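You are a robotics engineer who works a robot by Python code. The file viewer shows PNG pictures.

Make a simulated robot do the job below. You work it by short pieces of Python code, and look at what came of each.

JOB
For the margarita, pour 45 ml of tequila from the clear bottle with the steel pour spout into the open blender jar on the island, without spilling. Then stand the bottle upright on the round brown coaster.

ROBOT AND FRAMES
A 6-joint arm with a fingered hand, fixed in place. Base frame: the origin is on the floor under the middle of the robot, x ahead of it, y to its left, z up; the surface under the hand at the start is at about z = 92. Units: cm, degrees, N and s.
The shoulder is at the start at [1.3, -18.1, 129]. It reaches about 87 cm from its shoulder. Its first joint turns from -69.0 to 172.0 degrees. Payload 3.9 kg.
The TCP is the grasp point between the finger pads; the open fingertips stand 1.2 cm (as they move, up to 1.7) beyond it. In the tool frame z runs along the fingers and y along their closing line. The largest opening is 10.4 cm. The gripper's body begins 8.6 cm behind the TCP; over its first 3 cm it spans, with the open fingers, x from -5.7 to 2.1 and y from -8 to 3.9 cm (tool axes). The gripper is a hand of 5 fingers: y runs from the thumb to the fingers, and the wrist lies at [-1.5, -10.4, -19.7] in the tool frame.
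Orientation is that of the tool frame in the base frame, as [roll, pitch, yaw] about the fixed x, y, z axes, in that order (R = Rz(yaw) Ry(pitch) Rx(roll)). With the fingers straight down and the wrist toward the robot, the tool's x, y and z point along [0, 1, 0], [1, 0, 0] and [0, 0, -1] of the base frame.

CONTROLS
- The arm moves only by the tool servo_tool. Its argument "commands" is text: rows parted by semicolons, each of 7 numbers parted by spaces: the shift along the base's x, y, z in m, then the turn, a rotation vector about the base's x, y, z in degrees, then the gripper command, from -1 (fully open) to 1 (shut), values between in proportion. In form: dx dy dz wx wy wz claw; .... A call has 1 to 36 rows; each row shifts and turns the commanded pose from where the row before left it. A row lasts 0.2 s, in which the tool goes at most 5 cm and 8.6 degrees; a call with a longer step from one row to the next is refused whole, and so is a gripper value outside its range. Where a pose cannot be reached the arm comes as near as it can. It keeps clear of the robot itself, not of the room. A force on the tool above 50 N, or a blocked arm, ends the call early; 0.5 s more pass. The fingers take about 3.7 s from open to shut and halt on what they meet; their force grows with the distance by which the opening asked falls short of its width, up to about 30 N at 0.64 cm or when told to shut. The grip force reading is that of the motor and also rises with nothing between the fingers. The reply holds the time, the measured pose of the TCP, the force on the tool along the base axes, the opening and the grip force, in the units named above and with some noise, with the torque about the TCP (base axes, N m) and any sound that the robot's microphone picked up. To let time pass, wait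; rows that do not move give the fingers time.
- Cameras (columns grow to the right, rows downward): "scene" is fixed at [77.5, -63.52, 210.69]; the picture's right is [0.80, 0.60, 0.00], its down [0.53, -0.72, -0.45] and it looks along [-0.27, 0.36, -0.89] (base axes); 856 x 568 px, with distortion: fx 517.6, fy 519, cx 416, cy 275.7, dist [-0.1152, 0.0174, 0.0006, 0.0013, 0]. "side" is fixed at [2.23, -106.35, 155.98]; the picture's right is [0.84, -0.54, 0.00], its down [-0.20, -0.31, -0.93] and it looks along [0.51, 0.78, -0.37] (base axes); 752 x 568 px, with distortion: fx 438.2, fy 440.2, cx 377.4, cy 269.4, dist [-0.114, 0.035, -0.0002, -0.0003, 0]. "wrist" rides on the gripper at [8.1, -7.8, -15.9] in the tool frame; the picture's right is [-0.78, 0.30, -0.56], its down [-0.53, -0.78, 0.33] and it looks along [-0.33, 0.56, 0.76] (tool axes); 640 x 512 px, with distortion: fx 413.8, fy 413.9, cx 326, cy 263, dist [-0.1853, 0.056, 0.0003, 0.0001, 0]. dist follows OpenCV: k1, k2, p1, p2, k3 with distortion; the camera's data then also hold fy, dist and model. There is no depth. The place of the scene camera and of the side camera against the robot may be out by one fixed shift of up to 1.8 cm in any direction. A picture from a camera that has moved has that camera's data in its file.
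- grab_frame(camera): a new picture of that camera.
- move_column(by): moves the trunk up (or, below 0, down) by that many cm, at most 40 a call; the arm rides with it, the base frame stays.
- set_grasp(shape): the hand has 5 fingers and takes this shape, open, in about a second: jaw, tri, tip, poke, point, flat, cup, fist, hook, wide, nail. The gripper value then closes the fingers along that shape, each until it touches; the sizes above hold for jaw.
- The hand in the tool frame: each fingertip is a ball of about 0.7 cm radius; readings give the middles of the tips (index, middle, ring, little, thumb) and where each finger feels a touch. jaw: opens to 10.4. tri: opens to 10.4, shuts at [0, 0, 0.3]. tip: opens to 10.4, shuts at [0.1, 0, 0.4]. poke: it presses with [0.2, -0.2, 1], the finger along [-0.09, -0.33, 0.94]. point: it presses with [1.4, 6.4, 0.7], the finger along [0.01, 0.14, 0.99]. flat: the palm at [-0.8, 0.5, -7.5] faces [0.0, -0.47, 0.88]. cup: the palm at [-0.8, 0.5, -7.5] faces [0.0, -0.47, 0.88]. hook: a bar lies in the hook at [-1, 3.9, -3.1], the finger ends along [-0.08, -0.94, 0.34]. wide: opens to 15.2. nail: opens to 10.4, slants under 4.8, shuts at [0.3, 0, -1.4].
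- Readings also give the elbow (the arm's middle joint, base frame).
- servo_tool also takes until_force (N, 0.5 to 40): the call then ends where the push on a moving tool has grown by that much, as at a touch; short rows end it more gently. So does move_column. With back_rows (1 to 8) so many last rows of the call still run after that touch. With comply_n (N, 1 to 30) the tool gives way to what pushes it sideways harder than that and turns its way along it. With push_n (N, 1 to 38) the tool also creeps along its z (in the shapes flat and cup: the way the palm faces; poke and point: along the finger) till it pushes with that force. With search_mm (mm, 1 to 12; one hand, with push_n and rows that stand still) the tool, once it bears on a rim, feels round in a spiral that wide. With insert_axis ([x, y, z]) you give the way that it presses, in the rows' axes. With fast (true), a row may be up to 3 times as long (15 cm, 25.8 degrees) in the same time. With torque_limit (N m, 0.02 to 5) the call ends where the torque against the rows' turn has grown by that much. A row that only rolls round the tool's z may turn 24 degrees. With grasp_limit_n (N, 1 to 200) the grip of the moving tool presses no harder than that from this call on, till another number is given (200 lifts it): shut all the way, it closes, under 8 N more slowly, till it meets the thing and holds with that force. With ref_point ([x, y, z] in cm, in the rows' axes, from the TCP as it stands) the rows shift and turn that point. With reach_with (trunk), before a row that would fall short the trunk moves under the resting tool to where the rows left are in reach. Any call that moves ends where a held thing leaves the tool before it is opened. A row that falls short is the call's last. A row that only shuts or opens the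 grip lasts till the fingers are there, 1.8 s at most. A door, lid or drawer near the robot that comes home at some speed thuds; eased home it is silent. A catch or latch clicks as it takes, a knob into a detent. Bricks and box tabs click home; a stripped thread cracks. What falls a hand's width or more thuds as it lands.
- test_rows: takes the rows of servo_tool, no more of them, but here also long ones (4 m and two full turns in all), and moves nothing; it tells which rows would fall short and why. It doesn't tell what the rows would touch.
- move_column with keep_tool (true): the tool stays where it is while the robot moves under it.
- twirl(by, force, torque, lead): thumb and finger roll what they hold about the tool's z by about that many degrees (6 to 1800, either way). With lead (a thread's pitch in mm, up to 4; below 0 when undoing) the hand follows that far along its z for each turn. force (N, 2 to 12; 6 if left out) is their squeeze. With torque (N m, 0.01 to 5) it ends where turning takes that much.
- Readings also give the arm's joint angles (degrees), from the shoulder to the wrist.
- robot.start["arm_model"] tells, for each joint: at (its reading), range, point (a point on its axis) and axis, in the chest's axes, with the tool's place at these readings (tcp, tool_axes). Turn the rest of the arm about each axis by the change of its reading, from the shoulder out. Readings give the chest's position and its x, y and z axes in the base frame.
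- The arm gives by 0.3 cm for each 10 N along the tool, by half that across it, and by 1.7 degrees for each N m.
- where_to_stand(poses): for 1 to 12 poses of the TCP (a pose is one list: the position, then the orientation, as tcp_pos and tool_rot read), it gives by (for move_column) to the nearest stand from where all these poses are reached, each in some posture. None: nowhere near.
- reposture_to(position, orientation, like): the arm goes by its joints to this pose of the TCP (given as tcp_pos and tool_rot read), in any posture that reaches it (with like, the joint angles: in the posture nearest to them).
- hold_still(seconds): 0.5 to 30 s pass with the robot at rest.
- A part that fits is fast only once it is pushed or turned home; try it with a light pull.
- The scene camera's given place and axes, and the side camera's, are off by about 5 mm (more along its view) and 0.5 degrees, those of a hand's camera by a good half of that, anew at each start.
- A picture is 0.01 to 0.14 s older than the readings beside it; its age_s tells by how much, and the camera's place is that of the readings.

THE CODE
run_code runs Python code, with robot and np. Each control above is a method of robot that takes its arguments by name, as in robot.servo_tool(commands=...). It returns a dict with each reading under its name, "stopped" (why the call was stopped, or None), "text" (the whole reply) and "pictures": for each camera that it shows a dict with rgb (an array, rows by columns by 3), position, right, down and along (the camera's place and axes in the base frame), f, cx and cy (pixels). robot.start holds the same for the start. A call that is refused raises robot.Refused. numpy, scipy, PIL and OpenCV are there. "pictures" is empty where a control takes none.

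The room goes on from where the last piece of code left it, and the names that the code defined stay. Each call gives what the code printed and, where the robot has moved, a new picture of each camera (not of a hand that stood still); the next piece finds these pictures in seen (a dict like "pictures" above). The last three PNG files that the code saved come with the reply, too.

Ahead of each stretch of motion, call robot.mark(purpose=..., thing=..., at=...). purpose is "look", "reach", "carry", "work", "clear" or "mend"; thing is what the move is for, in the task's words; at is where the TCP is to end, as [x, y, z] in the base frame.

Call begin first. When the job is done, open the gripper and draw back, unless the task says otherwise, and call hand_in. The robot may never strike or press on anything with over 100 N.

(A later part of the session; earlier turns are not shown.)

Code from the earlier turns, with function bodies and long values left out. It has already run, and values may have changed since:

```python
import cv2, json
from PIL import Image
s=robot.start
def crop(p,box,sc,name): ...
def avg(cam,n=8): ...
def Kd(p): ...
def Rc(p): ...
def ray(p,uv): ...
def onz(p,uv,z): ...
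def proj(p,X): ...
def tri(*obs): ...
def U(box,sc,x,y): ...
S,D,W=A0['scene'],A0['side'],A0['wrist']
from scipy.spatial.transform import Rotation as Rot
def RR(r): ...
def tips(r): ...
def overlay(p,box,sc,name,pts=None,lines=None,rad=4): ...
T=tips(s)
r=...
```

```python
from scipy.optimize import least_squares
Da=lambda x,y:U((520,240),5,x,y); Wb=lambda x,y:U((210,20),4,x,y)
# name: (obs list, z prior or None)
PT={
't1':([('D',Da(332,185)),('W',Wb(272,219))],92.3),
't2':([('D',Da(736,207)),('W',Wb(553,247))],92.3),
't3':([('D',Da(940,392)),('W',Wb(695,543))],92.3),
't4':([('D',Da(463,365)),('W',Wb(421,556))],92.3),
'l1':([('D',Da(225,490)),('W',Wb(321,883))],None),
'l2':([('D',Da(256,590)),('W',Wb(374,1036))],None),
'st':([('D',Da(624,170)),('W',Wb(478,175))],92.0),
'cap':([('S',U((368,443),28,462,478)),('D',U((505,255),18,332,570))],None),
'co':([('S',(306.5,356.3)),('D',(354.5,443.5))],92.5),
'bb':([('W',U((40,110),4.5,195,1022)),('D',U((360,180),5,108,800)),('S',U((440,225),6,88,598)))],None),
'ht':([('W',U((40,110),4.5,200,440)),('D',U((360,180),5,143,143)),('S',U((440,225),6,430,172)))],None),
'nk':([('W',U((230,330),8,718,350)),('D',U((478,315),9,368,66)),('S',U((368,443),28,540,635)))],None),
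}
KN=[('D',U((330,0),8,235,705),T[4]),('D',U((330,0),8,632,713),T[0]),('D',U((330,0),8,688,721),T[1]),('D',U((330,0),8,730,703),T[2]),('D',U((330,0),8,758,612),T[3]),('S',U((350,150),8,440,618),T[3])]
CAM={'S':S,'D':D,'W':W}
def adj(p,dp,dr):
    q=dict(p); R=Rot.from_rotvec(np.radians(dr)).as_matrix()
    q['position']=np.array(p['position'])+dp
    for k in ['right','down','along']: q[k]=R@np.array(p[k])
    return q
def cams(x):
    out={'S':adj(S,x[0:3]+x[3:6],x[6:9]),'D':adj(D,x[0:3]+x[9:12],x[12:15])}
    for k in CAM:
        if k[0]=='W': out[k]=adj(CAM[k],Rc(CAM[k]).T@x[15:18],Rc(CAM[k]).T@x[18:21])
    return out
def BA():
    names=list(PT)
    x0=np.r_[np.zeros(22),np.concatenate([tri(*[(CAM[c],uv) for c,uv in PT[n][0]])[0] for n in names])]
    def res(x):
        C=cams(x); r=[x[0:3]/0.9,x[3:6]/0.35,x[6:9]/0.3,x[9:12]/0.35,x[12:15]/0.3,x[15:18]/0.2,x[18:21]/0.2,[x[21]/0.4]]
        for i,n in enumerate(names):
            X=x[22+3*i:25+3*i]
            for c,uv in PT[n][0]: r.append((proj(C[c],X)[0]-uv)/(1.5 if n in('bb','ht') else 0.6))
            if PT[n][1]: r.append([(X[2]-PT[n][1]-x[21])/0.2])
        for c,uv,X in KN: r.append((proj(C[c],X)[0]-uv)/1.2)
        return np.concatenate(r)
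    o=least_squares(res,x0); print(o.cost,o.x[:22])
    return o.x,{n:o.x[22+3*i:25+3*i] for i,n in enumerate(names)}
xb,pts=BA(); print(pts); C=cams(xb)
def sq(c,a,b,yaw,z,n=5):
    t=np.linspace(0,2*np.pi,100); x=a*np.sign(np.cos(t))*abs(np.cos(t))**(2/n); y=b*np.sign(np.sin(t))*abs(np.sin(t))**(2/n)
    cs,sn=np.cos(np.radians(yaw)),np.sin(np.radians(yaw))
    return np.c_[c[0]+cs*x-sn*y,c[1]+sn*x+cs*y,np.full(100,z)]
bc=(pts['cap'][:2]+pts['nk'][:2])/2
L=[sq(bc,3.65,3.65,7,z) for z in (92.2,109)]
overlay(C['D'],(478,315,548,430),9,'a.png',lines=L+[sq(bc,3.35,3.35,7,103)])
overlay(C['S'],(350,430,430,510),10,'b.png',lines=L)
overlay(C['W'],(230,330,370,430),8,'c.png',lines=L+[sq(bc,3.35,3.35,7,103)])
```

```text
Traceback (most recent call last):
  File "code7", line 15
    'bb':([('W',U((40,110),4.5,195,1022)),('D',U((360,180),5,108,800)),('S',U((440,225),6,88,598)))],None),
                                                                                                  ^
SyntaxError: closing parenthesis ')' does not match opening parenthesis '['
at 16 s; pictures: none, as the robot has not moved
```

```python
from scipy.optimize import least_squares
Da=lambda x,y:U((520,240),5,x,y); Wb=lambda x,y:U((210,20),4,x,y)
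PT={
't1':([('D',Da(332,185)),('W',Wb(272,219))],92.3),
't2':([('D',Da(736,207)),('W',Wb(553,247))],92.3),
't3':([('D',Da(940,392)),('W',Wb(695,543))],92.3),
't4':([('D',Da(463,365)),('W',Wb(421,556))],92.3),
'l1':([('D',Da(225,490)),('W',Wb(321,883))],None),
'l2':([('D',Da(256,590)),('W',Wb(374,1036))],None),
'st':([('D',Da(624,170)),('W',Wb(478,175))],92.0),
'cap':([('S',U((368,443),28,462,478)),('D',U((505,255),18,332,570))],None),
'co':([('S',(306.5,356.3)),('D',(354.5,443.5))],92.5),
'bb':([('W',U((40,110),4.5,195,1022)),('D',U((360,180),5,108,800)),('S',U((440,225),6,88,598))],None),
'ht':([('W',U((40,110),4.5,200,440)),('D',U((360,180),5,143,143)),('S',U((440,225),6,430,172))],None),
'nk':([('W',U((230,330),8,718,350)),('D',U((478,315),9,368,66)),('S',U((368,443),28,540,635))],None),
}
KN=[('D',U((330,0),8,235,705),T[4]),('D',U((330,0),8,632,713),T[0]),('D',U((330,0),8,688,721),T[1]),('D',U((330,0),8,730,703),T[2]),('D',U((330,0),8,758,612),T[3]),('S',U((350,150),8,440,618),T[3])]
CAM={'S':S,'D':D,'W':W}
def adj(p,dp,dr):
    q=dict(p); R=Rot.from_rotvec(np.radians(dr)).as_matrix()
    q['position']=np.array(p['position'])+dp
    for k in ['right','down','along']: q[k]=R@np.array(p[k])
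    return q
def cams(x):
    out={'S':adj(S,x[0:3]+x[3:6],x[6:9]),'D':adj(D,x[0:3]+x[9:12],x[12:15])}
    for k in CAM:
        if k[0]=='W': out[k]=adj(CAM[k],Rc(CAM[k]).T@x[15:18],Rc(CAM[k]).T@x[18:21])
    return out
def BA():
    names=list(PT)
    x0=np.r_[np.zeros(22),np.concatenate([tri(*[(CAM[c],uv) for c,uv in PT[n][0]])[0] for n in names])]
    def res(x):
        C=cams(x); r=[x[0:3]/0.9,x[3:6]/0.35,x[6:9]/0.3,x[9:12]/0.35,x[12:15]/0.3,x[15:18]/0.2,x[18:21]/0.2,[x[21]/0.4]]
        for i,n in enumerate(names):
            X=x[22+3*i:25+3*i]
            for c,uv in PT[n][0]: r.append((proj(C[c],X)[0]-uv)/(1.5 if n in('bb','ht') else 0.6))
            if PT[n][1]: r.append([(X[2]-PT[n][1]-x[21])/0.2])
        for c,uv,X in KN: r.append((proj(C[c],X)[0]-uv)/1.2)
        return np.concatenate(r)
    o=least_squares(res,x0); print(o.cost,o.x[:22])
    return o.x,{n:o.x[22+3*i:25+3*i] for i,n in enumerate(names)}
xb,pts=BA(); print(pts); C=cams(xb)
def sq(c,a,b,yaw,z,n=5):
    t=np.linspace(0,2*np.pi,100); x=a*np.sign(np.cos(t))*abs(np.cos(t))**(2/n); y=b*np.sign(np.sin(t))*abs(np.sin(t))**(2/n)
    cs,sn=np.cos(np.radians(yaw)),np.sin(np.radians(yaw))
    return np.c_[c[0]+cs*x-sn*y,c[1]+sn*x+cs*y,np.full(100,z)]
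bc=(pts['cap'][:2]+pts['nk'][:2])/2
L=[sq(bc,3.65,3.65,7,z) for z in (92.2,109)]
overlay(C['D'],(478,315,548,430),9,'a.png',lines=L+[sq(bc,3.35,3.35,7,103)])
overlay(C['S'],(350,430,430,510),10,'b.png',lines=L)
overlay(C['W'],(230,330,370,430),8,'c.png',lines=L+[sq(bc,3.35,3.35,7,103)])
```

```text
5.419427244644524 [-0.58  0.07 -0.94 -0.2   0.02  0.1  -0.04 -0.    0.16  0.12 -0.01 -0.24 -0.01  0.27 -0.14  0.08 -0.01 -0.03 -0.03  0.08  0.   -0.01]
{'t1': array([148.8 , -24.44,  92.28]), 't2': array([170.98, -44.75,  92.25]), 't3': array([150.77, -66.85,  92.33]), 't4': array([129.03, -46.59,  92.28]), 'l1': array([ 98.91, -49.41,  94.68]), 'l2': array([ 92.01, -56.22,  94.57]), 'st': array([172.05, -35.77,  92.02]), 'cap': array([ 66.09, -58.14, 121.16]), 'co': array([ 33.43, -49.07,  92.5 ]), 'bb': array([ 57.23, -22.54,  95.02]), 'ht': array([ 63.08, -16.59, 127.91]), 'nk': array([ 66.17, -58.11, 113.42])}
at 16 s; pictures: a.png, b.png, c.png
```

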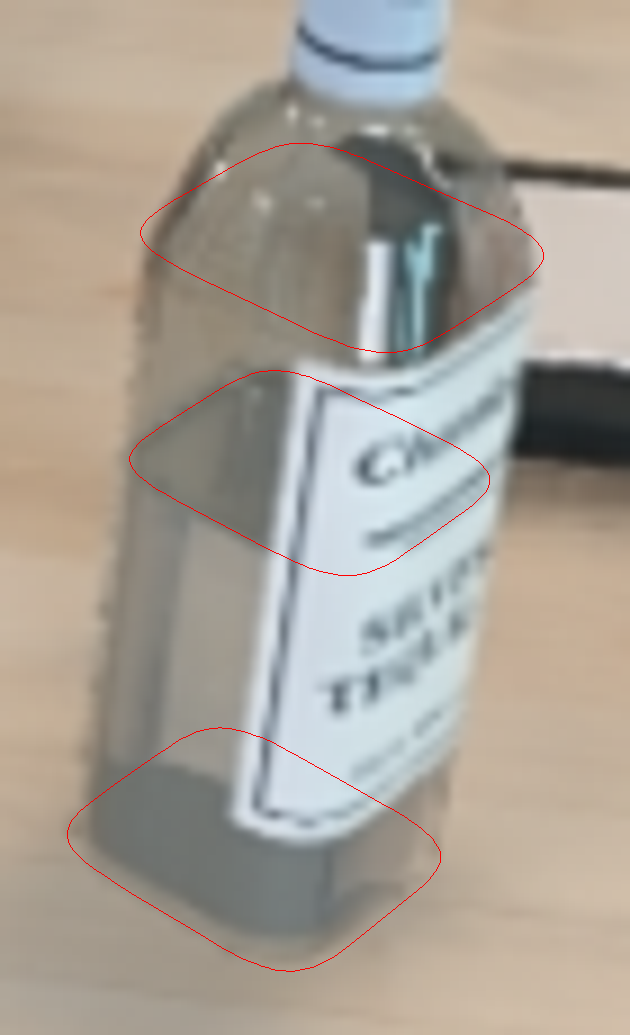

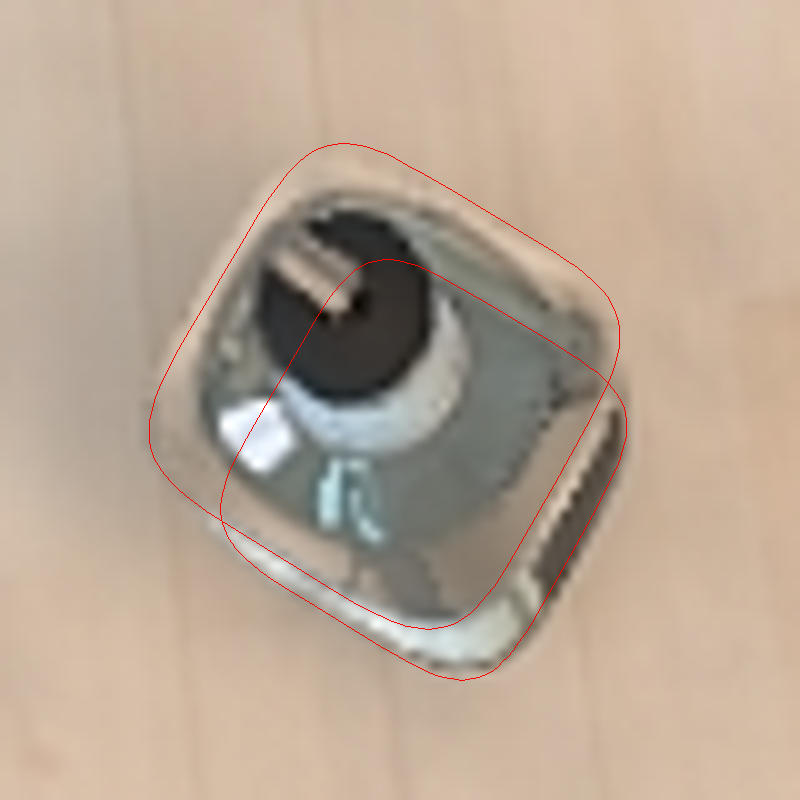

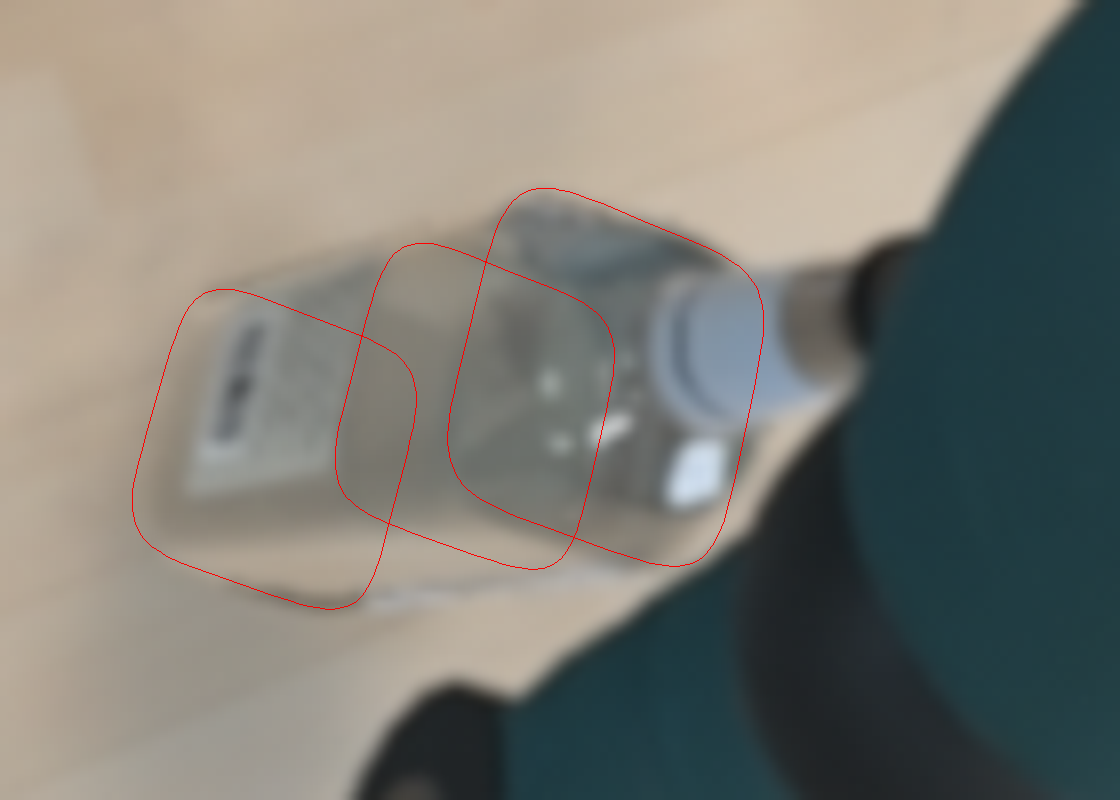

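```python
rim={'W':[U((40,110),4.5,*q) for q in [(355,165),(400,148),(600,133),(760,123),(800,150),(860,310),(905,460),(900,520),(840,545),(680,575),(540,597),(470,585),(405,440),(375,300)]],
'D':[U((360,180),5,*q) for q in [(240,68),(350,70),(460,74),(487,85),(480,120),(440,134),(330,129),(230,125),(207,112),(217,85)]],
'S':[U((440,225),6,*q) for q in [(277,330),(290,282),(330,262),(540,230),(640,219),(695,245),(740,370),(775,470),(305,470),(345,620)]]}
def rimres(x):
    out=[]
    for c,uvs in rim.items():
        q=proj(C[c],sq(x[:2],x[2],x[2],x[3],x[4],x[5]))
        a,b=q[:-1],q[1:]
        for uv in uvs:
            t=np.clip(((uv-a)*(b-a)).sum(1)/(((b-a)**2).sum(1)+1e-9),0,1)
            out.append(np.linalg.norm(a+t[:,None]*(b-a)-uv,axis=1).min())
    return np.array(out)
o=least_squares(rimres,[71,-23.3,6.6,47,130.3,6]);J=o.x;print(J,np.abs(o.fun).mean())
L=[sq(J[:2],J[2],J[2],J[3],J[4],J[5])]
overlay(C['W'],(40,110,270,350),4,'a.png',lines=L);overlay(C['D'],(360,180,490,370),4,'b.png',lines=L)
print('tip',tri((C['S'],U((368,443),28,275,305)),(C['D'],U((505,255),18,340,180))))
print('edge',onz(C['S'],(200,288),92),onz(C['S'],(590,237),92))
print('coaster',[onz(C['S'],q,92.5) for q in [(286,357),(328,356),(307,336),(307,377)]])
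print('plate',tri((C['S'],(220,382)),(C['D'],(345,540))),'green cap',tri((C['S'],(181,308)),(C['D'],(250,453))),'martini',tri((C['S'],(176,274)),(C['D'],(184,461))),'juice',tri((C['S'],(102,285)),(C['D'],(144,487))))
am=s['arm_model']; q0=np.array(am['at']); AX=np.array(am['axis']); PN=np.array(am['point'])
chp=np.array(s['chest position']); chR=np.array(s['chest axes']).T
idx=[0,1,3,4,5,6]
def FK(q,dz=0,full=False):
    R=np.eye(3);t=np.zeros(3);ps=[]
    for i in range(7):
        ps.append(R@PN[i]+t)
        if i==2: continue
        Ri=Rot.from_rotvec(AX[i]/np.linalg.norm(AX[i])*np.radians(q[i]-q0[i])).as_matrix()
        t=R@(PN[i]-Ri@PN[i])+t; R=R@Ri
    off=chp+[0,0,dz]
    p=chR@(R@np.array(am['tcp'])+t)+off; Rt=chR@R@np.array(am['tool_axes']).T
    if full: return p,Rt,np.array(ps)@chR.T+off
    return p,Rt
lo=np.array(am['range'])[idx,0]-0.5;hi=np.array(am['range'])[idx,1]+0.5
def IK(p,R,qi,dz=0):
    def f(x):
        q=np.zeros(7);q[idx]=x;a,b=FK(q,dz)
        return np.r_[a-p,np.degrees(Rot.from_matrix(b@R.T).as_rotvec())*0.3]
    o=least_squares(f,np.clip(np.array(qi,float)[idx],lo+1e-3,hi-1e-3),bounds=(lo,hi),max_nfev=60)
    q=np.zeros(7);q[idx]=o.x;return q,np.linalg.norm(o.fun)
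def Rz(a): return Rot.from_euler('z',a,degrees=True).as_matrix()
Rside=np.array([[0,0,1.],[0,-1,0],[1,0,0]]).T
def Rg(yaw,tilt=0): return Rz(yaw)@Rot.from_euler('x',-tilt,degrees=True).as_matrix()@Rside
def allIK(p,R,dz=0,n=40):
    rng=np.random.default_rng(0);sol=[]
    for k in range(n):
        qi=np.zeros(7);qi[idx]=rng.uniform(lo,hi);q,e=IK(np.array(p,float),R,qi,dz)
        if e<0.05 and not any(abs(q-x).max()<2 for x in sol): sol.append(q)
    return sol
print(Rg(0,90))
for nm,p,R in [('grasp',[67.3,-58,102],Rg(7)),('pre',[58,-59,102],Rg(7)),('pour',[63,-50,136],Rg(-15,100)),('coaster',[34.5,-49.5,102.5],Rg(-25)),('coaster',[34.5,-49.5,102.5],Rg(0))]:
    print(nm)
    for q in allIK(p,R): print('  ',q.round(),FK(q,full=True)[2][[3,5]].round().ravel())
```

```text
[ 70.57 -23.96   6.45  46.32 130.88   7.26] 0.5993105170402642
tip (array([ 65.21, -58.29, 125.79]), [0.01, 0.01])
edge [ -1.11 -52.38  92.  ] [71.64 20.99 92.  ]
coaster [array([ 29.61, -52.19,  92.5 ]), array([ 37.46, -45.9 ,  92.5 ]), array([ 30.1 , -45.19,  92.5 ]), array([ 36.87, -52.75,  92.5 ])]
plate (array([ 21.53, -66.36,  92.97]), [0.07, 0.07]) green cap (array([ 11.35, -59.89, 110.73]), [0.04, 0.04]) martini (array([  3.27, -55.04, 109.3 ]), [0.04, 0.04]) juice (array([ -1.27, -67.08, 118.44]), [0.15, 0.15])
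[[ 0.  0.  1.]
 [ 1. -0.  0.]
 [ 0.  1.  0.]]
grasp
   [ 35.  37.   0.  51. 129.   8.  -9.] [ 18. -38. 109.  46. -50. 101.]
   [  38.   38.    0.   33. -160.  -11.  -80.] [ 19. -39. 110.  46. -50. 101.]
pre
   [ 10.  50.   0.  76. 141.  20.  -2.] [  8. -43. 108.  37. -51. 101.]
   [  12.   46.    0.   56. -111.  -14. -112.] [  9. -42. 107.  37. -51. 101.]
pour
   [ 33.  56.   0.  93. 133.   9. -94.] [ 14. -46. 115.  43. -48. 126.]
   [  36.   56.    0.   78. -151.   -9. -169.] [ 14. -46. 116.  43. -48. 126.]
   [-40. 138.   0.  92. 144.  79. -19.] [ 20. -40. 145.  43. -48. 126.]
coaster
   [-29.  56.   0. 130. 137.  94.   4.] [ -5. -46. 111.  21. -32. 101.]
   [ -27.   34.    0.  110.  -63.  -74. -169.] [ -9. -37. 103.  21. -32. 101.]
coaster
   [ -58.   73.    0.  109.  -59.  -75. -128.] [ -5. -50. 121.  15. -39. 101.]
at 16 s; pictures: a.png, b.png
```

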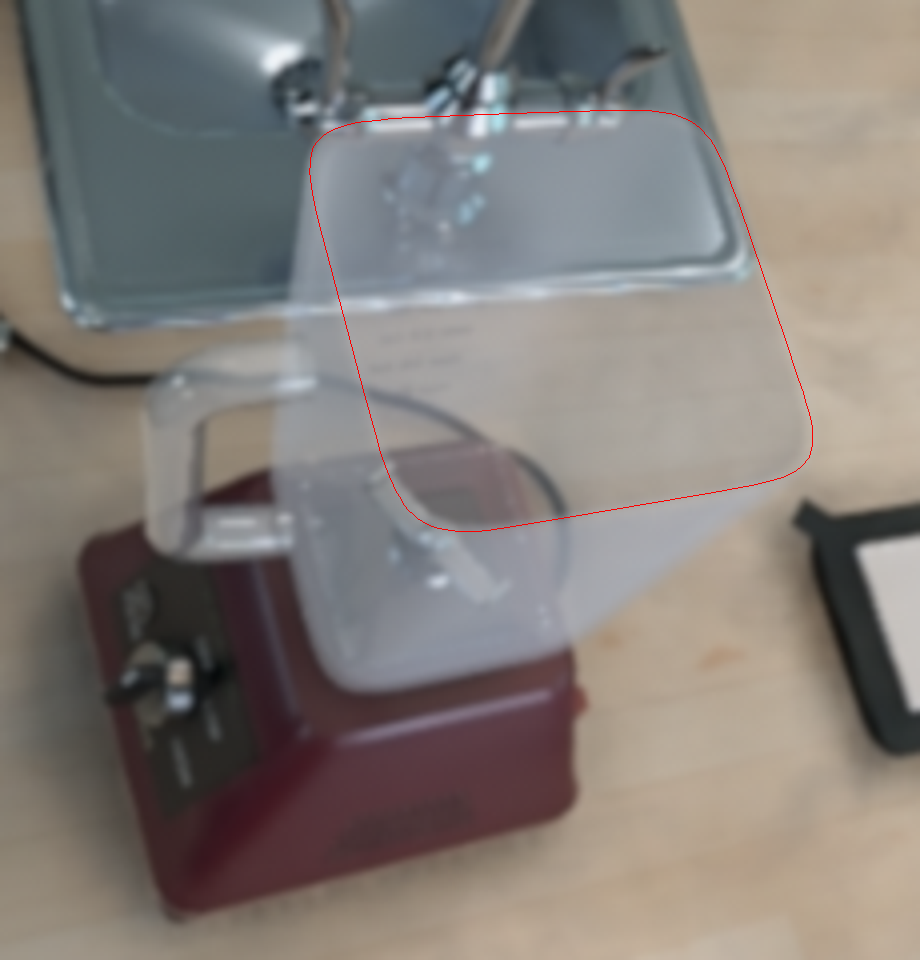

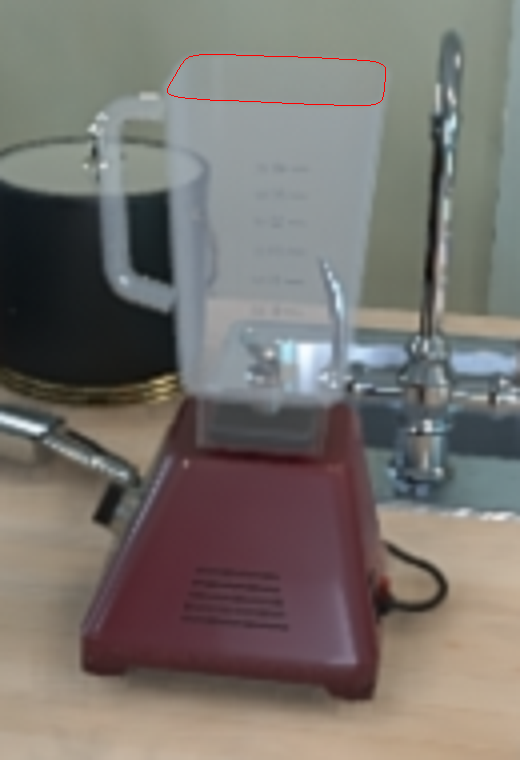

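```python
def Ry(a): return Rot.from_euler('y',a,degrees=True).as_matrix()
def Rx(a): return Rot.from_euler('x',a,degrees=True).as_matrix()
# bottle frame: origin base centre, z axis up, x = away from palm
def tool_in_b(beta,h=11.0,u=1.0): return np.array([u,0,h]),Ry(beta)@Rside
def tool_from_b(pb,Rb,g): return pb+Rb@g[0],Rb@g[1]
tipb=np.array([-0.9,0,33.8])
def smin(q,dz=0):
    p,R=FK(q,dz);Jm=[]
    for i in idx:
        d=q.copy();d[i]+=0.1;a,b=FK(d,dz);Jm.append(np.r_[(a-p)/30,Rot.from_matrix(b@R.T).as_rotvec()]/np.radians(0.1))
    return np.linalg.svd(np.array(Jm))[1][-1]*np.sign(np.linalg.det(np.array(Jm)))
def show(nm,p,R,qi,dz=0):
    q,e=IK(p,R,qi,dz);ps=FK(q,dz,True)[2]
    print(nm,q[idx].round(),'e%.2f'%e,'s%.2f'%smin(q,dz),'el',ps[3].round(),'wr',ps[5].round());return q
print(smin(q0))
B0=np.array([66.15,-58.13,92.0]);CO=np.array([33.5,-49.05,92.6])
for dz in [0,5]:
  for beta in [15,25,35,45]:
    g=tool_in_b(beta);print('--- dz',dz,'beta',beta)
    show('grasp',*tool_from_b(B0,Rz(7),g),[40,40,0,60,0,-40,120],dz)
    show('pre',*tool_from_b(B0+Rz(7)@[-7,0,3],Rz(7),g),[40,40,0,60,0,-40,120],dz)
    for yaw in [-20,-40,-60,-80]:
        show('co%d'%yaw,*tool_from_b(CO,Rz(yaw),g),[-10,40,0,110,-40,-80,150],dz)
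```

```text
-0.07463792718943048
--- dz 0 beta 15
grasp [ 35.  30.  46. -31. -12. 138.] e0.00 s-0.07 el [ 20. -35. 107.] wr [ 47. -50. 107.]
pre [ 17.  40.  73. -14. -25. 135.] e0.00 s-0.19 el [ 11. -40. 106.] wr [ 40. -51. 110.]
co-20 [-30.  43. 123. -43. -81. 172.] e0.91 s-0.18 el [ -9. -41. 106.] wr [ 21. -32. 107.]
co-40 [-14.  25. 116. -53. -91. 162.] e0.00 s-0.35 el [ -3. -32.  99.] wr [ 26. -29. 107.]
co-60 [   1.   17.  103.  -63. -104.  160.] e0.00 s-0.47 el [  4. -28.  97.] wr [ 33. -28. 107.]
co-80 [  12.   15.   88.  -67. -115.  166.] e1.07 s-0.47 el [ 10. -27.  98.] wr [ 40. -29. 106.]
--- dz 0 beta 25
grasp [ 37.  30.  53.  -9. -28. 109.] e0.00 s-0.22 el [ 21. -35. 108.] wr [ 47. -50. 110.]
pre [ 20.  41.  78.  -0. -38. 116.] e0.00 s-0.31 el [ 12. -40. 106.] wr [ 41. -51. 113.]
co-20 [-34.  54. 129. -28. -89. 172.] e0.33 s-0.08 el [ -7. -45. 111.] wr [ 21. -33. 110.]
co-40 [-10.  27. 120. -44. -98. 151.] e0.00 s-0.29 el [ -2. -33.  99.] wr [ 27. -30. 111.]
co-60 [   4.   19.  107.  -55. -110.  151.] e0.00 s-0.44 el [  6. -29.  98.] wr [ 34. -29. 111.]
co-80 [  12.   16.   93.  -62. -115.  159.] e2.57 s-0.48 el [ 10. -27.  98.] wr [ 39. -29. 108.]
--- dz 0 beta 35
grasp [ 41.  30.  54.  -4. -39.  97.] e0.00 s-0.29 el [ 22. -34. 109.] wr [ 49. -50. 113.]
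pre [ 25.  41.  78.   5. -50. 103.] e0.00 s-0.36 el [ 14. -40. 107.] wr [ 42. -51. 116.]
co-20 [-35.  65. 133. -12. -96. 172.] e0.55 s-0.01 el [ -4. -48. 116.] wr [ 23. -33. 113.]
co-40 [  -6.   30.  122.  -35. -107.  142.] e0.00 s-0.25 el [  1. -35. 100.] wr [ 28. -31. 114.]
co-60 [   7.   21.  108.  -49. -115.  143.] e0.55 s-0.40 el [  7. -30.  98.] wr [ 34. -30. 113.]
co-80 [  11.   17.   96.  -58. -115.  154.] e4.35 s-0.48 el [ 10. -28.  98.] wr [ 38. -29. 110.]
--- dz 0 beta 45
grasp [ 48.  28.  49.  -5. -48.  88.] e0.00 s-0.26 el [ 25. -34. 111.] wr [ 51. -49. 116.]
pre [ 32.  38.  76.   6. -61.  92.] e0.00 s-0.35 el [ 17. -39. 108.] wr [ 44. -50. 119.]
co-20 [ -27.   65.  134.   -1. -103.  162.] e0.81 s0.00 el [ -3. -48. 115.] wr [ 25. -34. 116.]
co-40 [  -2.   33.  123.  -26. -115.  136.] e0.13 s-0.21 el [  3. -36. 101.] wr [ 29. -32. 116.]
co-60 [   7.   21.  109.  -45. -115.  139.] e2.77 s-0.38 el [  8. -30.  99.] wr [ 34. -30. 113.]
co-80 [  11.   18.   98.  -54. -115.  150.] e6.30 s-0.47 el [ 10. -28.  98.] wr [ 38. -30. 111.]
--- dz 5 beta 15
grasp [ 36.  31.  34. -65.  -5. 172.] e0.98 s-0.01 el [ 20. -35. 112.] wr [ 47. -50. 108.]
pre [ 17.  37.  63. -30. -16. 149.] e0.00 s-0.10 el [ 12. -38. 109.] wr [ 40. -51. 110.]
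co-20 [-28.  35. 115. -48. -73. 172.] e1.12 s-0.29 el [ -9. -37. 109.] wr [ 21. -32. 108.]
co-40 [-15.  22. 108. -57. -85. 169.] e0.00 s-0.41 el [ -4. -30. 103.] wr [ 26. -29. 107.]
co-60 [  -1.   15.   96.  -64. -100.  169.] e0.00 s-0.47 el [  3. -27. 102.] wr [ 33. -28. 107.]
co-80 [  12.   14.   81.  -64. -115.  172.] e0.38 s-0.45 el [ 10. -26. 103.] wr [ 40. -29. 108.]
--- dz 5 beta 25
grasp [ 38.  28.  41. -19. -17. 118.] e0.00 s-0.12 el [ 21. -34. 112.] wr [ 47. -50. 110.]
pre [ 19.  38.  70.  -6. -30. 119.] e0.00 s-0.25 el [ 12. -38. 110.] wr [ 41. -51. 113.]
co-20 [-31.  42. 120. -37. -78. 168.] e0.00 s-0.20 el [ -9. -40. 111.] wr [ 21. -33. 111.]
co-40 [-13.  23. 113. -48. -91. 157.] e0.00 s-0.37 el [ -3. -31. 104.] wr [ 27. -30. 111.]
co-60 [   1.   16.  100.  -56. -105.  159.] e0.00 s-0.46 el [  4. -27. 102.] wr [ 34. -29. 111.]
co-80 [  11.   15.   86.  -59. -115.  167.] e1.36 s-0.46 el [ 10. -26. 103.] wr [ 40. -29. 110.]
--- dz 5 beta 35
grasp [ 41.  28.  44.  -9. -30. 101.] e0.00 s-0.23 el [ 23. -34. 114.] wr [ 49. -50. 113.]
pre [ 23.  38.  73.   1. -43. 105.] e0.00 s-0.34 el [ 14. -38. 111.] wr [ 42. -51. 116.]
co-20 [-30.  47. 125. -24. -86. 160.] e0.00 s-0.14 el [ -8. -42. 113.] wr [ 22. -34. 114.]
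co-40 [-10.  26. 116. -38. -99. 147.] e0.00 s-0.32 el [ -1. -32. 104.] wr [ 28. -31. 114.]
co-60 [   4.   19.  103.  -47. -112.  150.] e0.00 s-0.43 el [  6. -29. 103.] wr [ 35. -30. 114.]
co-80 [  11.   16.   90.  -53. -115.  161.] e2.98 s-0.47 el [ 10. -27. 103.] wr [ 39. -30. 111.]
--- dz 5 beta 45
grasp [ 47.  27.  41.  -8. -40.  91.] e0.00 s-0.21 el [ 25. -33. 116.] wr [ 51. -49. 116.]
pre [ 29.  36.  71.   3. -54.  94.] e0.00 s-0.36 el [ 16. -38. 112.] wr [ 44. -50. 119.]
co-20 [-26.  52. 128. -11. -94. 153.] e0.00 s-0.09 el [ -5. -44. 114.] wr [ 24. -34. 116.]
co-40 [  -5.   29.  117.  -29. -108.  139.] e0.00 s-0.27 el [  1. -34. 105.] wr [ 29. -32. 116.]
co-60 [   5.   21.  105.  -41. -115.  145.] e1.10 s-0.39 el [  7. -30. 103.] wr [ 35. -31. 115.]
co-80 [  10.   17.   93.  -48. -115.  157.] e4.80 s-0.46 el [  9. -28. 103.] wr [ 38. -31. 112.]
at 16 s; pictures: none, as the robot has not moved
```

```python
JC=np.array([70.57,-23.96,130.9])
def Rbot(phi,tilt,rho): return Rz(phi-90)@Rx(-tilt)@Rz(rho)
def pourpose(phi,tilt,rho,g,back=2.0,up=2.0):
    Rb=Rbot(phi,tilt,rho);tp=JC+Rz(phi)@[-back,0,up]
    return tool_from_b(tp-Rb@tipb,Rb,g)
g=tool_in_b(25)
for phi in [30,46,60,75,91]:
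  for rho in [-50,-25,0,25]:
    q=np.array([40,40,0,90,-20,-50,100.])
    for tilt in [70,105]:
        q=show('phi%d rho%d t%d'%(phi,rho,tilt),*pourpose(phi,tilt,rho,g,up=2+max(0,100-tilt)*0.1),q)
```

```text
phi30 rho-50 t70 [  53.   13.   38. -143. -115.  122.] e0.79 s-0.20 el [ 29. -26. 112.] wr [ 59. -26. 112.]
phi30 rho-50 t105 [  38.   29.   77. -152.  -69.  110.] e0.00 s-0.35 el [ 21. -34. 108.] wr [ 50. -33. 118.]
phi30 rho-25 t70 [  44.    8.   59. -132.  -97.  106.] e0.00 s-0.32 el [ 26. -23. 107.] wr [ 56. -20. 115.]
phi30 rho-25 t105 [  35.   20.   88. -131.  -54.   81.] e0.00 s-0.37 el [ 21. -30. 105.] wr [ 47. -26. 121.]
phi30 rho0 t70 [  40.    1.   76. -115.  -83.   85.] e0.00 s-0.40 el [ 25. -19. 105.] wr [ 51. -16. 121.]
phi30 rho0 t105 [  39.    7.   93. -110.  -53.   46.] e0.00 s-0.36 el [ 24. -22. 105.] wr [ 45. -20. 127.]
phi30 rho25 t70 [ 43.  -4.  87. -95. -81.  59.] e0.00 s-0.44 el [ 26. -16. 106.] wr [ 47. -15. 128.]
phi30 rho25 t105 [ 50.  -3.  91. -95. -67.  18.] e0.00 s-0.41 el [ 28. -16. 109.] wr [ 45. -16. 135.]
phi46 rho-50 t70 [  63.   14.   17. -135. -115.  147.] e0.25 s-0.09 el [ 31. -26. 117.] wr [ 61. -29. 112.]
phi46 rho-50 t105 [  46.   31.   60. -153.  -74.  134.] e0.00 s-0.29 el [ 23. -35. 111.] wr [ 53. -38. 118.]
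phi46 rho-25 t70 [  44.   12.   58. -124.  -85.  120.] e0.00 s-0.31 el [ 26. -25. 107.] wr [ 55. -25. 115.]
phi46 rho-25 t105 [  37.   28.   80. -129.  -50.  103.] e0.00 s-0.33 el [ 21. -34. 107.] wr [ 48. -32. 121.]
phi46 rho0 t70 [  38.    8.   79. -103.  -69.   91.] e0.00 s-0.38 el [ 23. -23. 105.] wr [ 49. -22. 121.]
phi46 rho0 t105 [ 38.  18.  91. -95. -43.  56.] e0.00 s-0.29 el [ 23. -28. 106.] wr [ 45. -27. 127.]
phi46 rho25 t70 [ 41.   4.  91. -75. -69.  56.] e0.00 s-0.40 el [ 25. -21. 106.] wr [ 45. -22. 128.]
phi46 rho25 t105 [ 49.   7.  94. -72. -57.  15.] e0.00 s-0.35 el [ 28. -22. 109.] wr [ 44. -23. 135.]
phi60 rho-50 t70 [  70.   15.    2. -133. -109.  165.] e1.09 s0.00 el [ 32. -27. 121.] wr [ 61. -31. 113.]
phi60 rho-50 t105 [  59.   30.   37. -160.  -82.  157.] e0.00 s-0.17 el [ 27. -35. 116.] wr [ 57. -42. 118.]
phi60 rho-25 t70 [  46.   16.   53. -121.  -74.  133.] e0.00 s-0.29 el [ 26. -27. 108.] wr [ 56. -28. 115.]
phi60 rho-25 t105 [  42.   32.   69. -137.  -47.  129.] e0.00 s-0.30 el [ 22. -36. 110.] wr [ 51. -37. 121.]
phi60 rho0 t70 [ 38.  15.  76. -94. -55.  98.] e0.00 s-0.33 el [ 23. -27. 105.] wr [ 50. -27. 121.]
phi60 rho0 t105 [ 40.  27.  83. -93. -32.  74.] e0.00 s-0.21 el [ 22. -33. 108.] wr [ 46. -33. 127.]
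phi60 rho25 t70 [ 41.  13.  90. -57. -59.  54.] e0.00 s-0.35 el [ 25. -25. 106.] wr [ 46. -28. 128.]
phi60 rho25 t105 [ 49.  15.  91. -52. -48.  14.] e0.00 s-0.30 el [ 27. -27. 110.] wr [ 45. -30. 135.]
phi75 rho-50 t70 [  68.   17.    8. -133.  -92.  172.] e2.65 s-0.04 el [ 32. -28. 119.] wr [ 61. -32. 113.]
phi75 rho-50 t105 [  71.   28.   17. -164.  -83.  172.] e2.57 s-0.06 el [ 30. -34. 122.] wr [ 59. -42. 119.]
phi75 rho-25 t70 [  51.   19.   43. -125.  -64.  151.] e0.00 s-0.23 el [ 27. -29. 111.] wr [ 57. -32. 115.]
phi75 rho-25 t105 [  54.   33.   50. -155.  -49.  161.] e0.00 s-0.24 el [ 25. -36. 114.] wr [ 55. -42. 121.]
phi75 rho0 t70 [ 42.  21.  68. -92. -40. 111.] e0.00 s-0.25 el [ 24. -30. 107.] wr [ 51. -33. 121.]
phi75 rho0 t105 [  46.   34.   70. -116.  -19.  115.] e0.00 s-0.15 el [ 23. -37. 112.] wr [ 49. -39. 127.]
phi75 rho25 t70 [ 44.  19.  83. -39. -45.  50.] e0.00 s-0.30 el [ 25. -29. 108.] wr [ 48. -34. 128.]
phi75 rho25 t105 [ 52.  21.  83. -32. -35.  10.] e0.00 s-0.24 el [ 27. -30. 112.] wr [ 47. -36. 135.]
phi91 rho-50 t70 [  65.   17.   19. -131.  -71.  172.] e5.30 s-0.10 el [ 31. -28. 118.] wr [ 61. -32. 116.]
phi91 rho-50 t105 [  71.   25.   20. -162.  -69.  172.] e7.72 s-0.08 el [ 30. -32. 122.] wr [ 61. -39. 121.]
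phi91 rho-25 t70 [  60.   21.   27. -136.  -55.  172.] e0.54 s-0.15 el [ 29. -30. 116.] wr [ 60. -35. 116.]
phi91 rho-25 t105 [  66.   28.   33. -164.  -50.  172.] e3.49 s-0.15 el [ 29. -34. 119.] wr [ 59. -41. 122.]
phi91 rho0 t70 [  49.   26.   53. -111.  -22.  142.] e0.00 s-0.15 el [ 26. -33. 111.] wr [ 54. -38. 121.]
phi91 rho0 t105 [  57.   35.   57. -164.  -15.  172.] e1.57 s-0.15 el [ 26. -37. 116.] wr [ 54. -42. 127.]
phi91 rho25 t70 [ 52.  22.  70. -14. -29.  33.] e0.00 s-0.23 el [ 27. -30. 112.] wr [ 51. -40. 128.]
phi91 rho25 t105 [ 60.  23.  70.   3. -22. -16.] e0.00 s-0.21 el [ 29. -31. 116.] wr [ 51. -42. 135.]
at 16 s; pictures: none, as the robot has not moved
```

```python
R0=RR(s);p0=np.array(s['tcp_pos'])
def tool_plane(cam,uv,x,R=R0,p=p0):
    o,v=ray(cam,uv);o=R.T@(o-p);v=R.T@v;return o+v*(x-o[0])/v[0]
Dh=lambda x,y:U((330,0),8,x,y);Wh=lambda x,y:U((220,180),3,x,y)
for nm,d,w in [('th tip',(235,705),(160,838)),('th IP',(258,603),(228,795)),('th MCP',(292,445),(385,695)),('th base',(335,260),(680,470)),('ix tip',(632,713),(358,175)),('ix DIP',(620,645),(400,158)),('ix PIP',(588,538),(470,145))]:
    X,e=tri((C['D'],Dh(*d)),(C['W'],Wh(*w)));print(nm,R0.T@(X-p0),e,tool_plane(C['D'],Dh(*d),0.5 if nm[0]=='i' else 0))
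for nm,d,x in [('lit MCP',(650,310),-4.3),('lit PIP',(715,467),-4.6),('lit DIP',(745,550),-4.4),('lit tip',(758,612),-4.24),('palm',(430,350),-1),('palm',(540,375),-1)]:
    print(nm,tool_plane(C['D'],Dh(*d),x))
print(proj(C['S'],W['position']),proj(C['D'],W['position']),proj(C['S'],[70,-25.5,133.5]))
```

```text
th tip [ 0.26 -5.77  0.15] [0.04, 0.04] [ 0.   -5.96  0.17]
th IP [ 0.54 -5.13 -1.98] [0.12, 0.12] [ 0.   -5.33 -2.01]
th MCP [ 0.88 -4.1  -5.3 ] [0.25, 0.25] [ 0.   -4.4  -5.36]
th base [ 1.29 -2.6  -9.26] [0.23, 0.23] [ 0.   -3.24 -9.27]
ix tip [0.85 5.77 0.25] [0.03, 0.03] [0.5  5.54 0.23]
ix DIP [ 0.89  5.37 -1.28] [0.08, 0.08] [ 0.5   5.15 -1.32]
ix PIP [ 0.98  4.37 -3.64] [0.15, 0.15] [ 0.5   4.15 -3.72]
lit MCP [-4.3   2.25 -8.18]
lit PIP [-4.6   3.93 -4.98]
lit DIP [-4.4   5.01 -3.26]
lit tip [-4.24  5.56 -1.94]
palm [-1.   -1.38 -7.42]
palm [-1.    1.64 -7.07]
[[373.81  24.29]] [[326.03  -1.91]] [[523.26 296.99]]
at 16 s; pictures: none, as the robot has not moved
```

```python
from scipy.spatial.transform import Slerp
g=tool_in_b(20,h=11.5,u=-0.7)
pg,Rgr=tool_from_b(B0,Rz(7),g)
def ease(n):
    t=np.linspace(0,1,n+1)[1:];return (1-np.cos(np.pi*t))/2
def bez(P,t):
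    P=[np.array(x,float) for x in P]
    while len(P)>1: P=[(1-t)*a+t*b for a,b in zip(P[:-1],P[1:])]
    return P[0]
def sl(Ra,Rb,t): return Rot.from_rotvec(t*Rot.from_matrix(Rb@Ra.T).as_rotvec()).as_matrix()@Ra
def sm(t): t=np.clip(t,0,1);return t*t*(3-2*t)
def rows(start,poses,claw):
    p,R=start;out=[]
    for i,(a,b) in enumerate(poses):
        d=(a-p)/100;w=np.degrees(Rot.from_matrix(b@R.T).as_rotvec())
        assert np.linalg.norm(d)<=0.05 and np.linalg.norm(w)<=8.6,(i,d,w)
        c=claw[i] if hasattr(claw,'__len__') else claw
        out.append('%.5f %.5f %.5f %.4f %.4f %.4f %.3f'%(*d,*w,c));p,R=a,b
    return '; '.join(out)
ad=Rz(7)@np.array([np.cos(np.radians(35)),0,-np.sin(np.radians(35))])
ppre=pg-8*ad
reach=[(bez([p0,p0+[0,-14,-14],ppre-5*ad+[0,0,8],ppre],t),sl(R0,Rgr,min(1,t*1.0))) for t in ease(24)]
q=q0.copy()
for i,(p,R) in enumerate(reach+[(pg,Rgr)]):
    if i%2==1 or i==24: q=show(str(p.round()),p,R,q)
print(robot.test_rows(commands=rows((p0,R0),reach+[(pg-4*ad,Rgr),(pg,Rgr)],-1))['text'])
jar=np.concatenate([sq(JC[:2],w,w,46.3,z,7) for z in np.linspace(110,130.9,22) for w in [4.6+(6.45-4.6)*(z-110)/20.9]])
def dense(c):
    return np.concatenate([np.linspace(a,b,max(1,int(np.linalg.norm(a-b)/0.3))+1) for a,b in zip(c[:-1],c[1:])])
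from scipy.spatial import cKDTree
jt=cKDTree(dense(jar))
for phi in [55,62,70]:
  for rho in [-10,0,10]:
    q=np.array([40,40,0,90,-60,-50,100.])
    for tilt in [75,110]:
        p,R=pourpose(phi,tilt,rho,g,back=1.5,up=2+max(0,100-tilt)*0.1)
        q=show('phi%d rho%d t%d cam %.1f wr %.1f'%(phi,rho,tilt,jt.query(p+R@[8.1,-7.8,-15.9])[0],jt.query(p+R@[-1.5,-10.4,-19.7])[0]),p,R,q)
overlay(C['D'],(60,0,460,320),2.5,'a.png',FK(q0,full=True)[2])
```

```text
[ 51. -35. 156.] [ 128.   12.   25.    0. -115.  -10.] e0.12 s-0.09 el [ 25. -25. 151.] wr [ 40. -37. 175.]
[ 51. -37. 154.] [ 125.   15.   29.    2. -115.   -8.] e1.18 s-0.11 el [ 26. -26. 149.] wr [ 40. -39. 174.]
[ 51. -40. 150.] [ 117.   19.   39.    6. -115.   -3.] e2.56 s-0.15 el [ 28. -29. 145.] wr [ 41. -44. 170.]
[ 51. -44. 145.] [  88.   34.   81.   30. -115.   17.] e1.92 s-0.27 el [ 29. -37. 131.] wr [ 36. -47. 159.]
[ 52. -48. 138.] [  72.   45.   90.   41. -107.   32.] e0.00 s-0.24 el [ 24. -42. 124.] wr [ 35. -50. 153.]
[ 53. -52. 131.] [ 45.  63.  98.  53. -80.  54.] e0.00 s-0.15 el [ 14. -48. 120.] wr [ 35. -52. 144.]
[ 55. -55. 124.] [ 11.  84. 100.  52. -43.  86.] e0.14 s0.00 el [  5. -51. 126.] wr [ 35. -54. 135.]
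[ 56. -57. 118.] [  7.  72.  96.  33. -39. 102.] e0.00 s-0.09 el [  5. -50. 119.] wr [ 35. -54. 127.]
[ 57. -59. 114.] [ 11.  59.  91.  18. -38. 109.] e0.00 s-0.20 el [  7. -47. 113.] wr [ 37. -53. 121.]
[ 58. -59. 110.] [ 13.  51.  86.   7. -36. 117.] e0.00 s-0.26 el [  9. -44. 109.] wr [ 38. -52. 116.]
[ 59. -59. 109.] [ 15.  46.  82.  -0. -35. 124.] e0.00 s-0.27 el [ 10. -42. 107.] wr [ 38. -51. 114.]
[ 59. -59. 108.] [ 15.  45.  81.  -3. -35. 126.] e0.00 s-0.28 el [ 10. -41. 107.] wr [ 39. -51. 113.]
[ 65. -58. 104.] [ 31.  32.  58. -12. -24. 118.] e0.00 s-0.19 el [ 18. -36. 106.] wr [ 45. -50. 109.]
would fall short: row 2, 3, 4, 5, 6, 7, 8, 9, 10, 11, 12, 13, 14, 15, 16, 17, 18, 19, 20, 21, 22, 24 (row 2: joint 5 at its end (1 is at the shoulder); short by 0.7 cm and 1.0 degrees; another posture of the arm reaches the last pose; with reach_with the robot looks for a place from which the rows are in reach)
fingertips at the last pose, as now bent (base frame): [[66.5, -63.8, 104.0], [66.0, -63.9, 102.4], [65.0, -64.0, 100.9], [62.7, -64.1, 100.2], [64.8, -52.2, 103.5]]
phi55 rho-10 t75 cam 5.6 wr 15.2 [  35.   16.   79. -109.  -58.  108.] e0.00 s-0.35 el [ 21. -27. 104.] wr [ 49. -26. 118.]
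phi55 rho-10 t110 cam 9.6 wr 20.2 [  36.   30.   89. -103.  -30.   84.] e0.00 s-0.22 el [ 20. -35. 107.] wr [ 44. -32. 126.]
phi55 rho0 t75 cam 7.0 wr 17.0 [ 34.  14.  86. -95. -54.  91.] e0.00 s-0.34 el [ 21. -26. 104.] wr [ 46. -26. 121.]
phi55 rho0 t110 cam 9.7 wr 20.2 [ 39.  23.  93. -80. -30.  52.] e0.00 s-0.19 el [ 22. -31. 107.] wr [ 43. -30. 129.]
phi55 rho10 t75 cam 8.0 wr 18.3 [ 35.  12.  91. -80. -53.  73.] e0.00 s-0.33 el [ 22. -25. 104.] wr [ 45. -25. 124.]
phi55 rho10 t110 cam 9.7 wr 20.3 [ 43.  16.  97. -62. -37.  24.] e0.00 s-0.22 el [ 25. -27. 107.] wr [ 43. -29. 132.]
phi62 rho-10 t75 cam 5.7 wr 15.3 [  35.   19.   76. -107.  -53.  115.] e0.00 s-0.32 el [ 21. -29. 105.] wr [ 49. -29. 118.]
phi62 rho-10 t110 cam 10.0 wr 20.5 [  38.   35.   83. -111.  -26.  102.] e0.00 s-0.20 el [ 20. -37. 109.] wr [ 45. -36. 126.]
phi62 rho0 t75 cam 7.0 wr 17.1 [ 35.  18.  83. -91. -48.  96.] e0.00 s-0.30 el [ 21. -28. 104.] wr [ 47. -29. 121.]
phi62 rho0 t110 cam 10.0 wr 20.5 [ 40.  28.  88. -82. -24.  64.] e0.00 s-0.15 el [ 22. -34. 108.] wr [ 44. -34. 129.]
phi62 rho10 t75 cam 8.0 wr 18.4 [ 36.  17.  89. -73. -47.  75.] e0.00 s-0.29 el [ 22. -28. 105.] wr [ 45. -29. 124.]
phi62 rho10 t110 cam 9.9 wr 20.5 [ 43.  21.  93. -54. -31.  27.] e0.00 s-0.19 el [ 24. -30. 108.] wr [ 43. -32. 132.]
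phi70 rho-10 t75 cam 6.1 wr 15.6 [  37.   22.   71. -107.  -46.  124.] e0.00 s-0.29 el [ 22. -31. 106.] wr [ 50. -32. 118.]
phi70 rho-10 t110 cam 10.5 wr 21.0 [  42.   38.   77. -128.  -22.  129.] e0.00 s-0.19 el [ 20. -39. 111.] wr [ 47. -39. 126.]
phi70 rho0 t75 cam 7.3 wr 17.3 [ 36.  22.  79. -89. -40. 104.] e0.00 s-0.25 el [ 21. -31. 106.] wr [ 48. -32. 121.]
phi70 rho0 t110 cam 10.5 wr 21.0 [ 42.  34.  80. -95. -16.  89.] e0.00 s-0.11 el [ 22. -37. 110.] wr [ 46. -37. 129.]
phi70 rho10 t75 cam 8.3 wr 18.7 [ 37.  21.  85. -67. -39.  79.] e0.00 s-0.24 el [ 22. -30. 106.] wr [ 46. -32. 124.]
phi70 rho10 t110 cam 10.3 wr 20.9 [ 45.  25.  88. -47. -23.  29.] e0.00 s-0.13 el [ 24. -32. 109.] wr [ 45. -36. 132.]
at 16 s; pictures: scene, wrist, side, a.png
```

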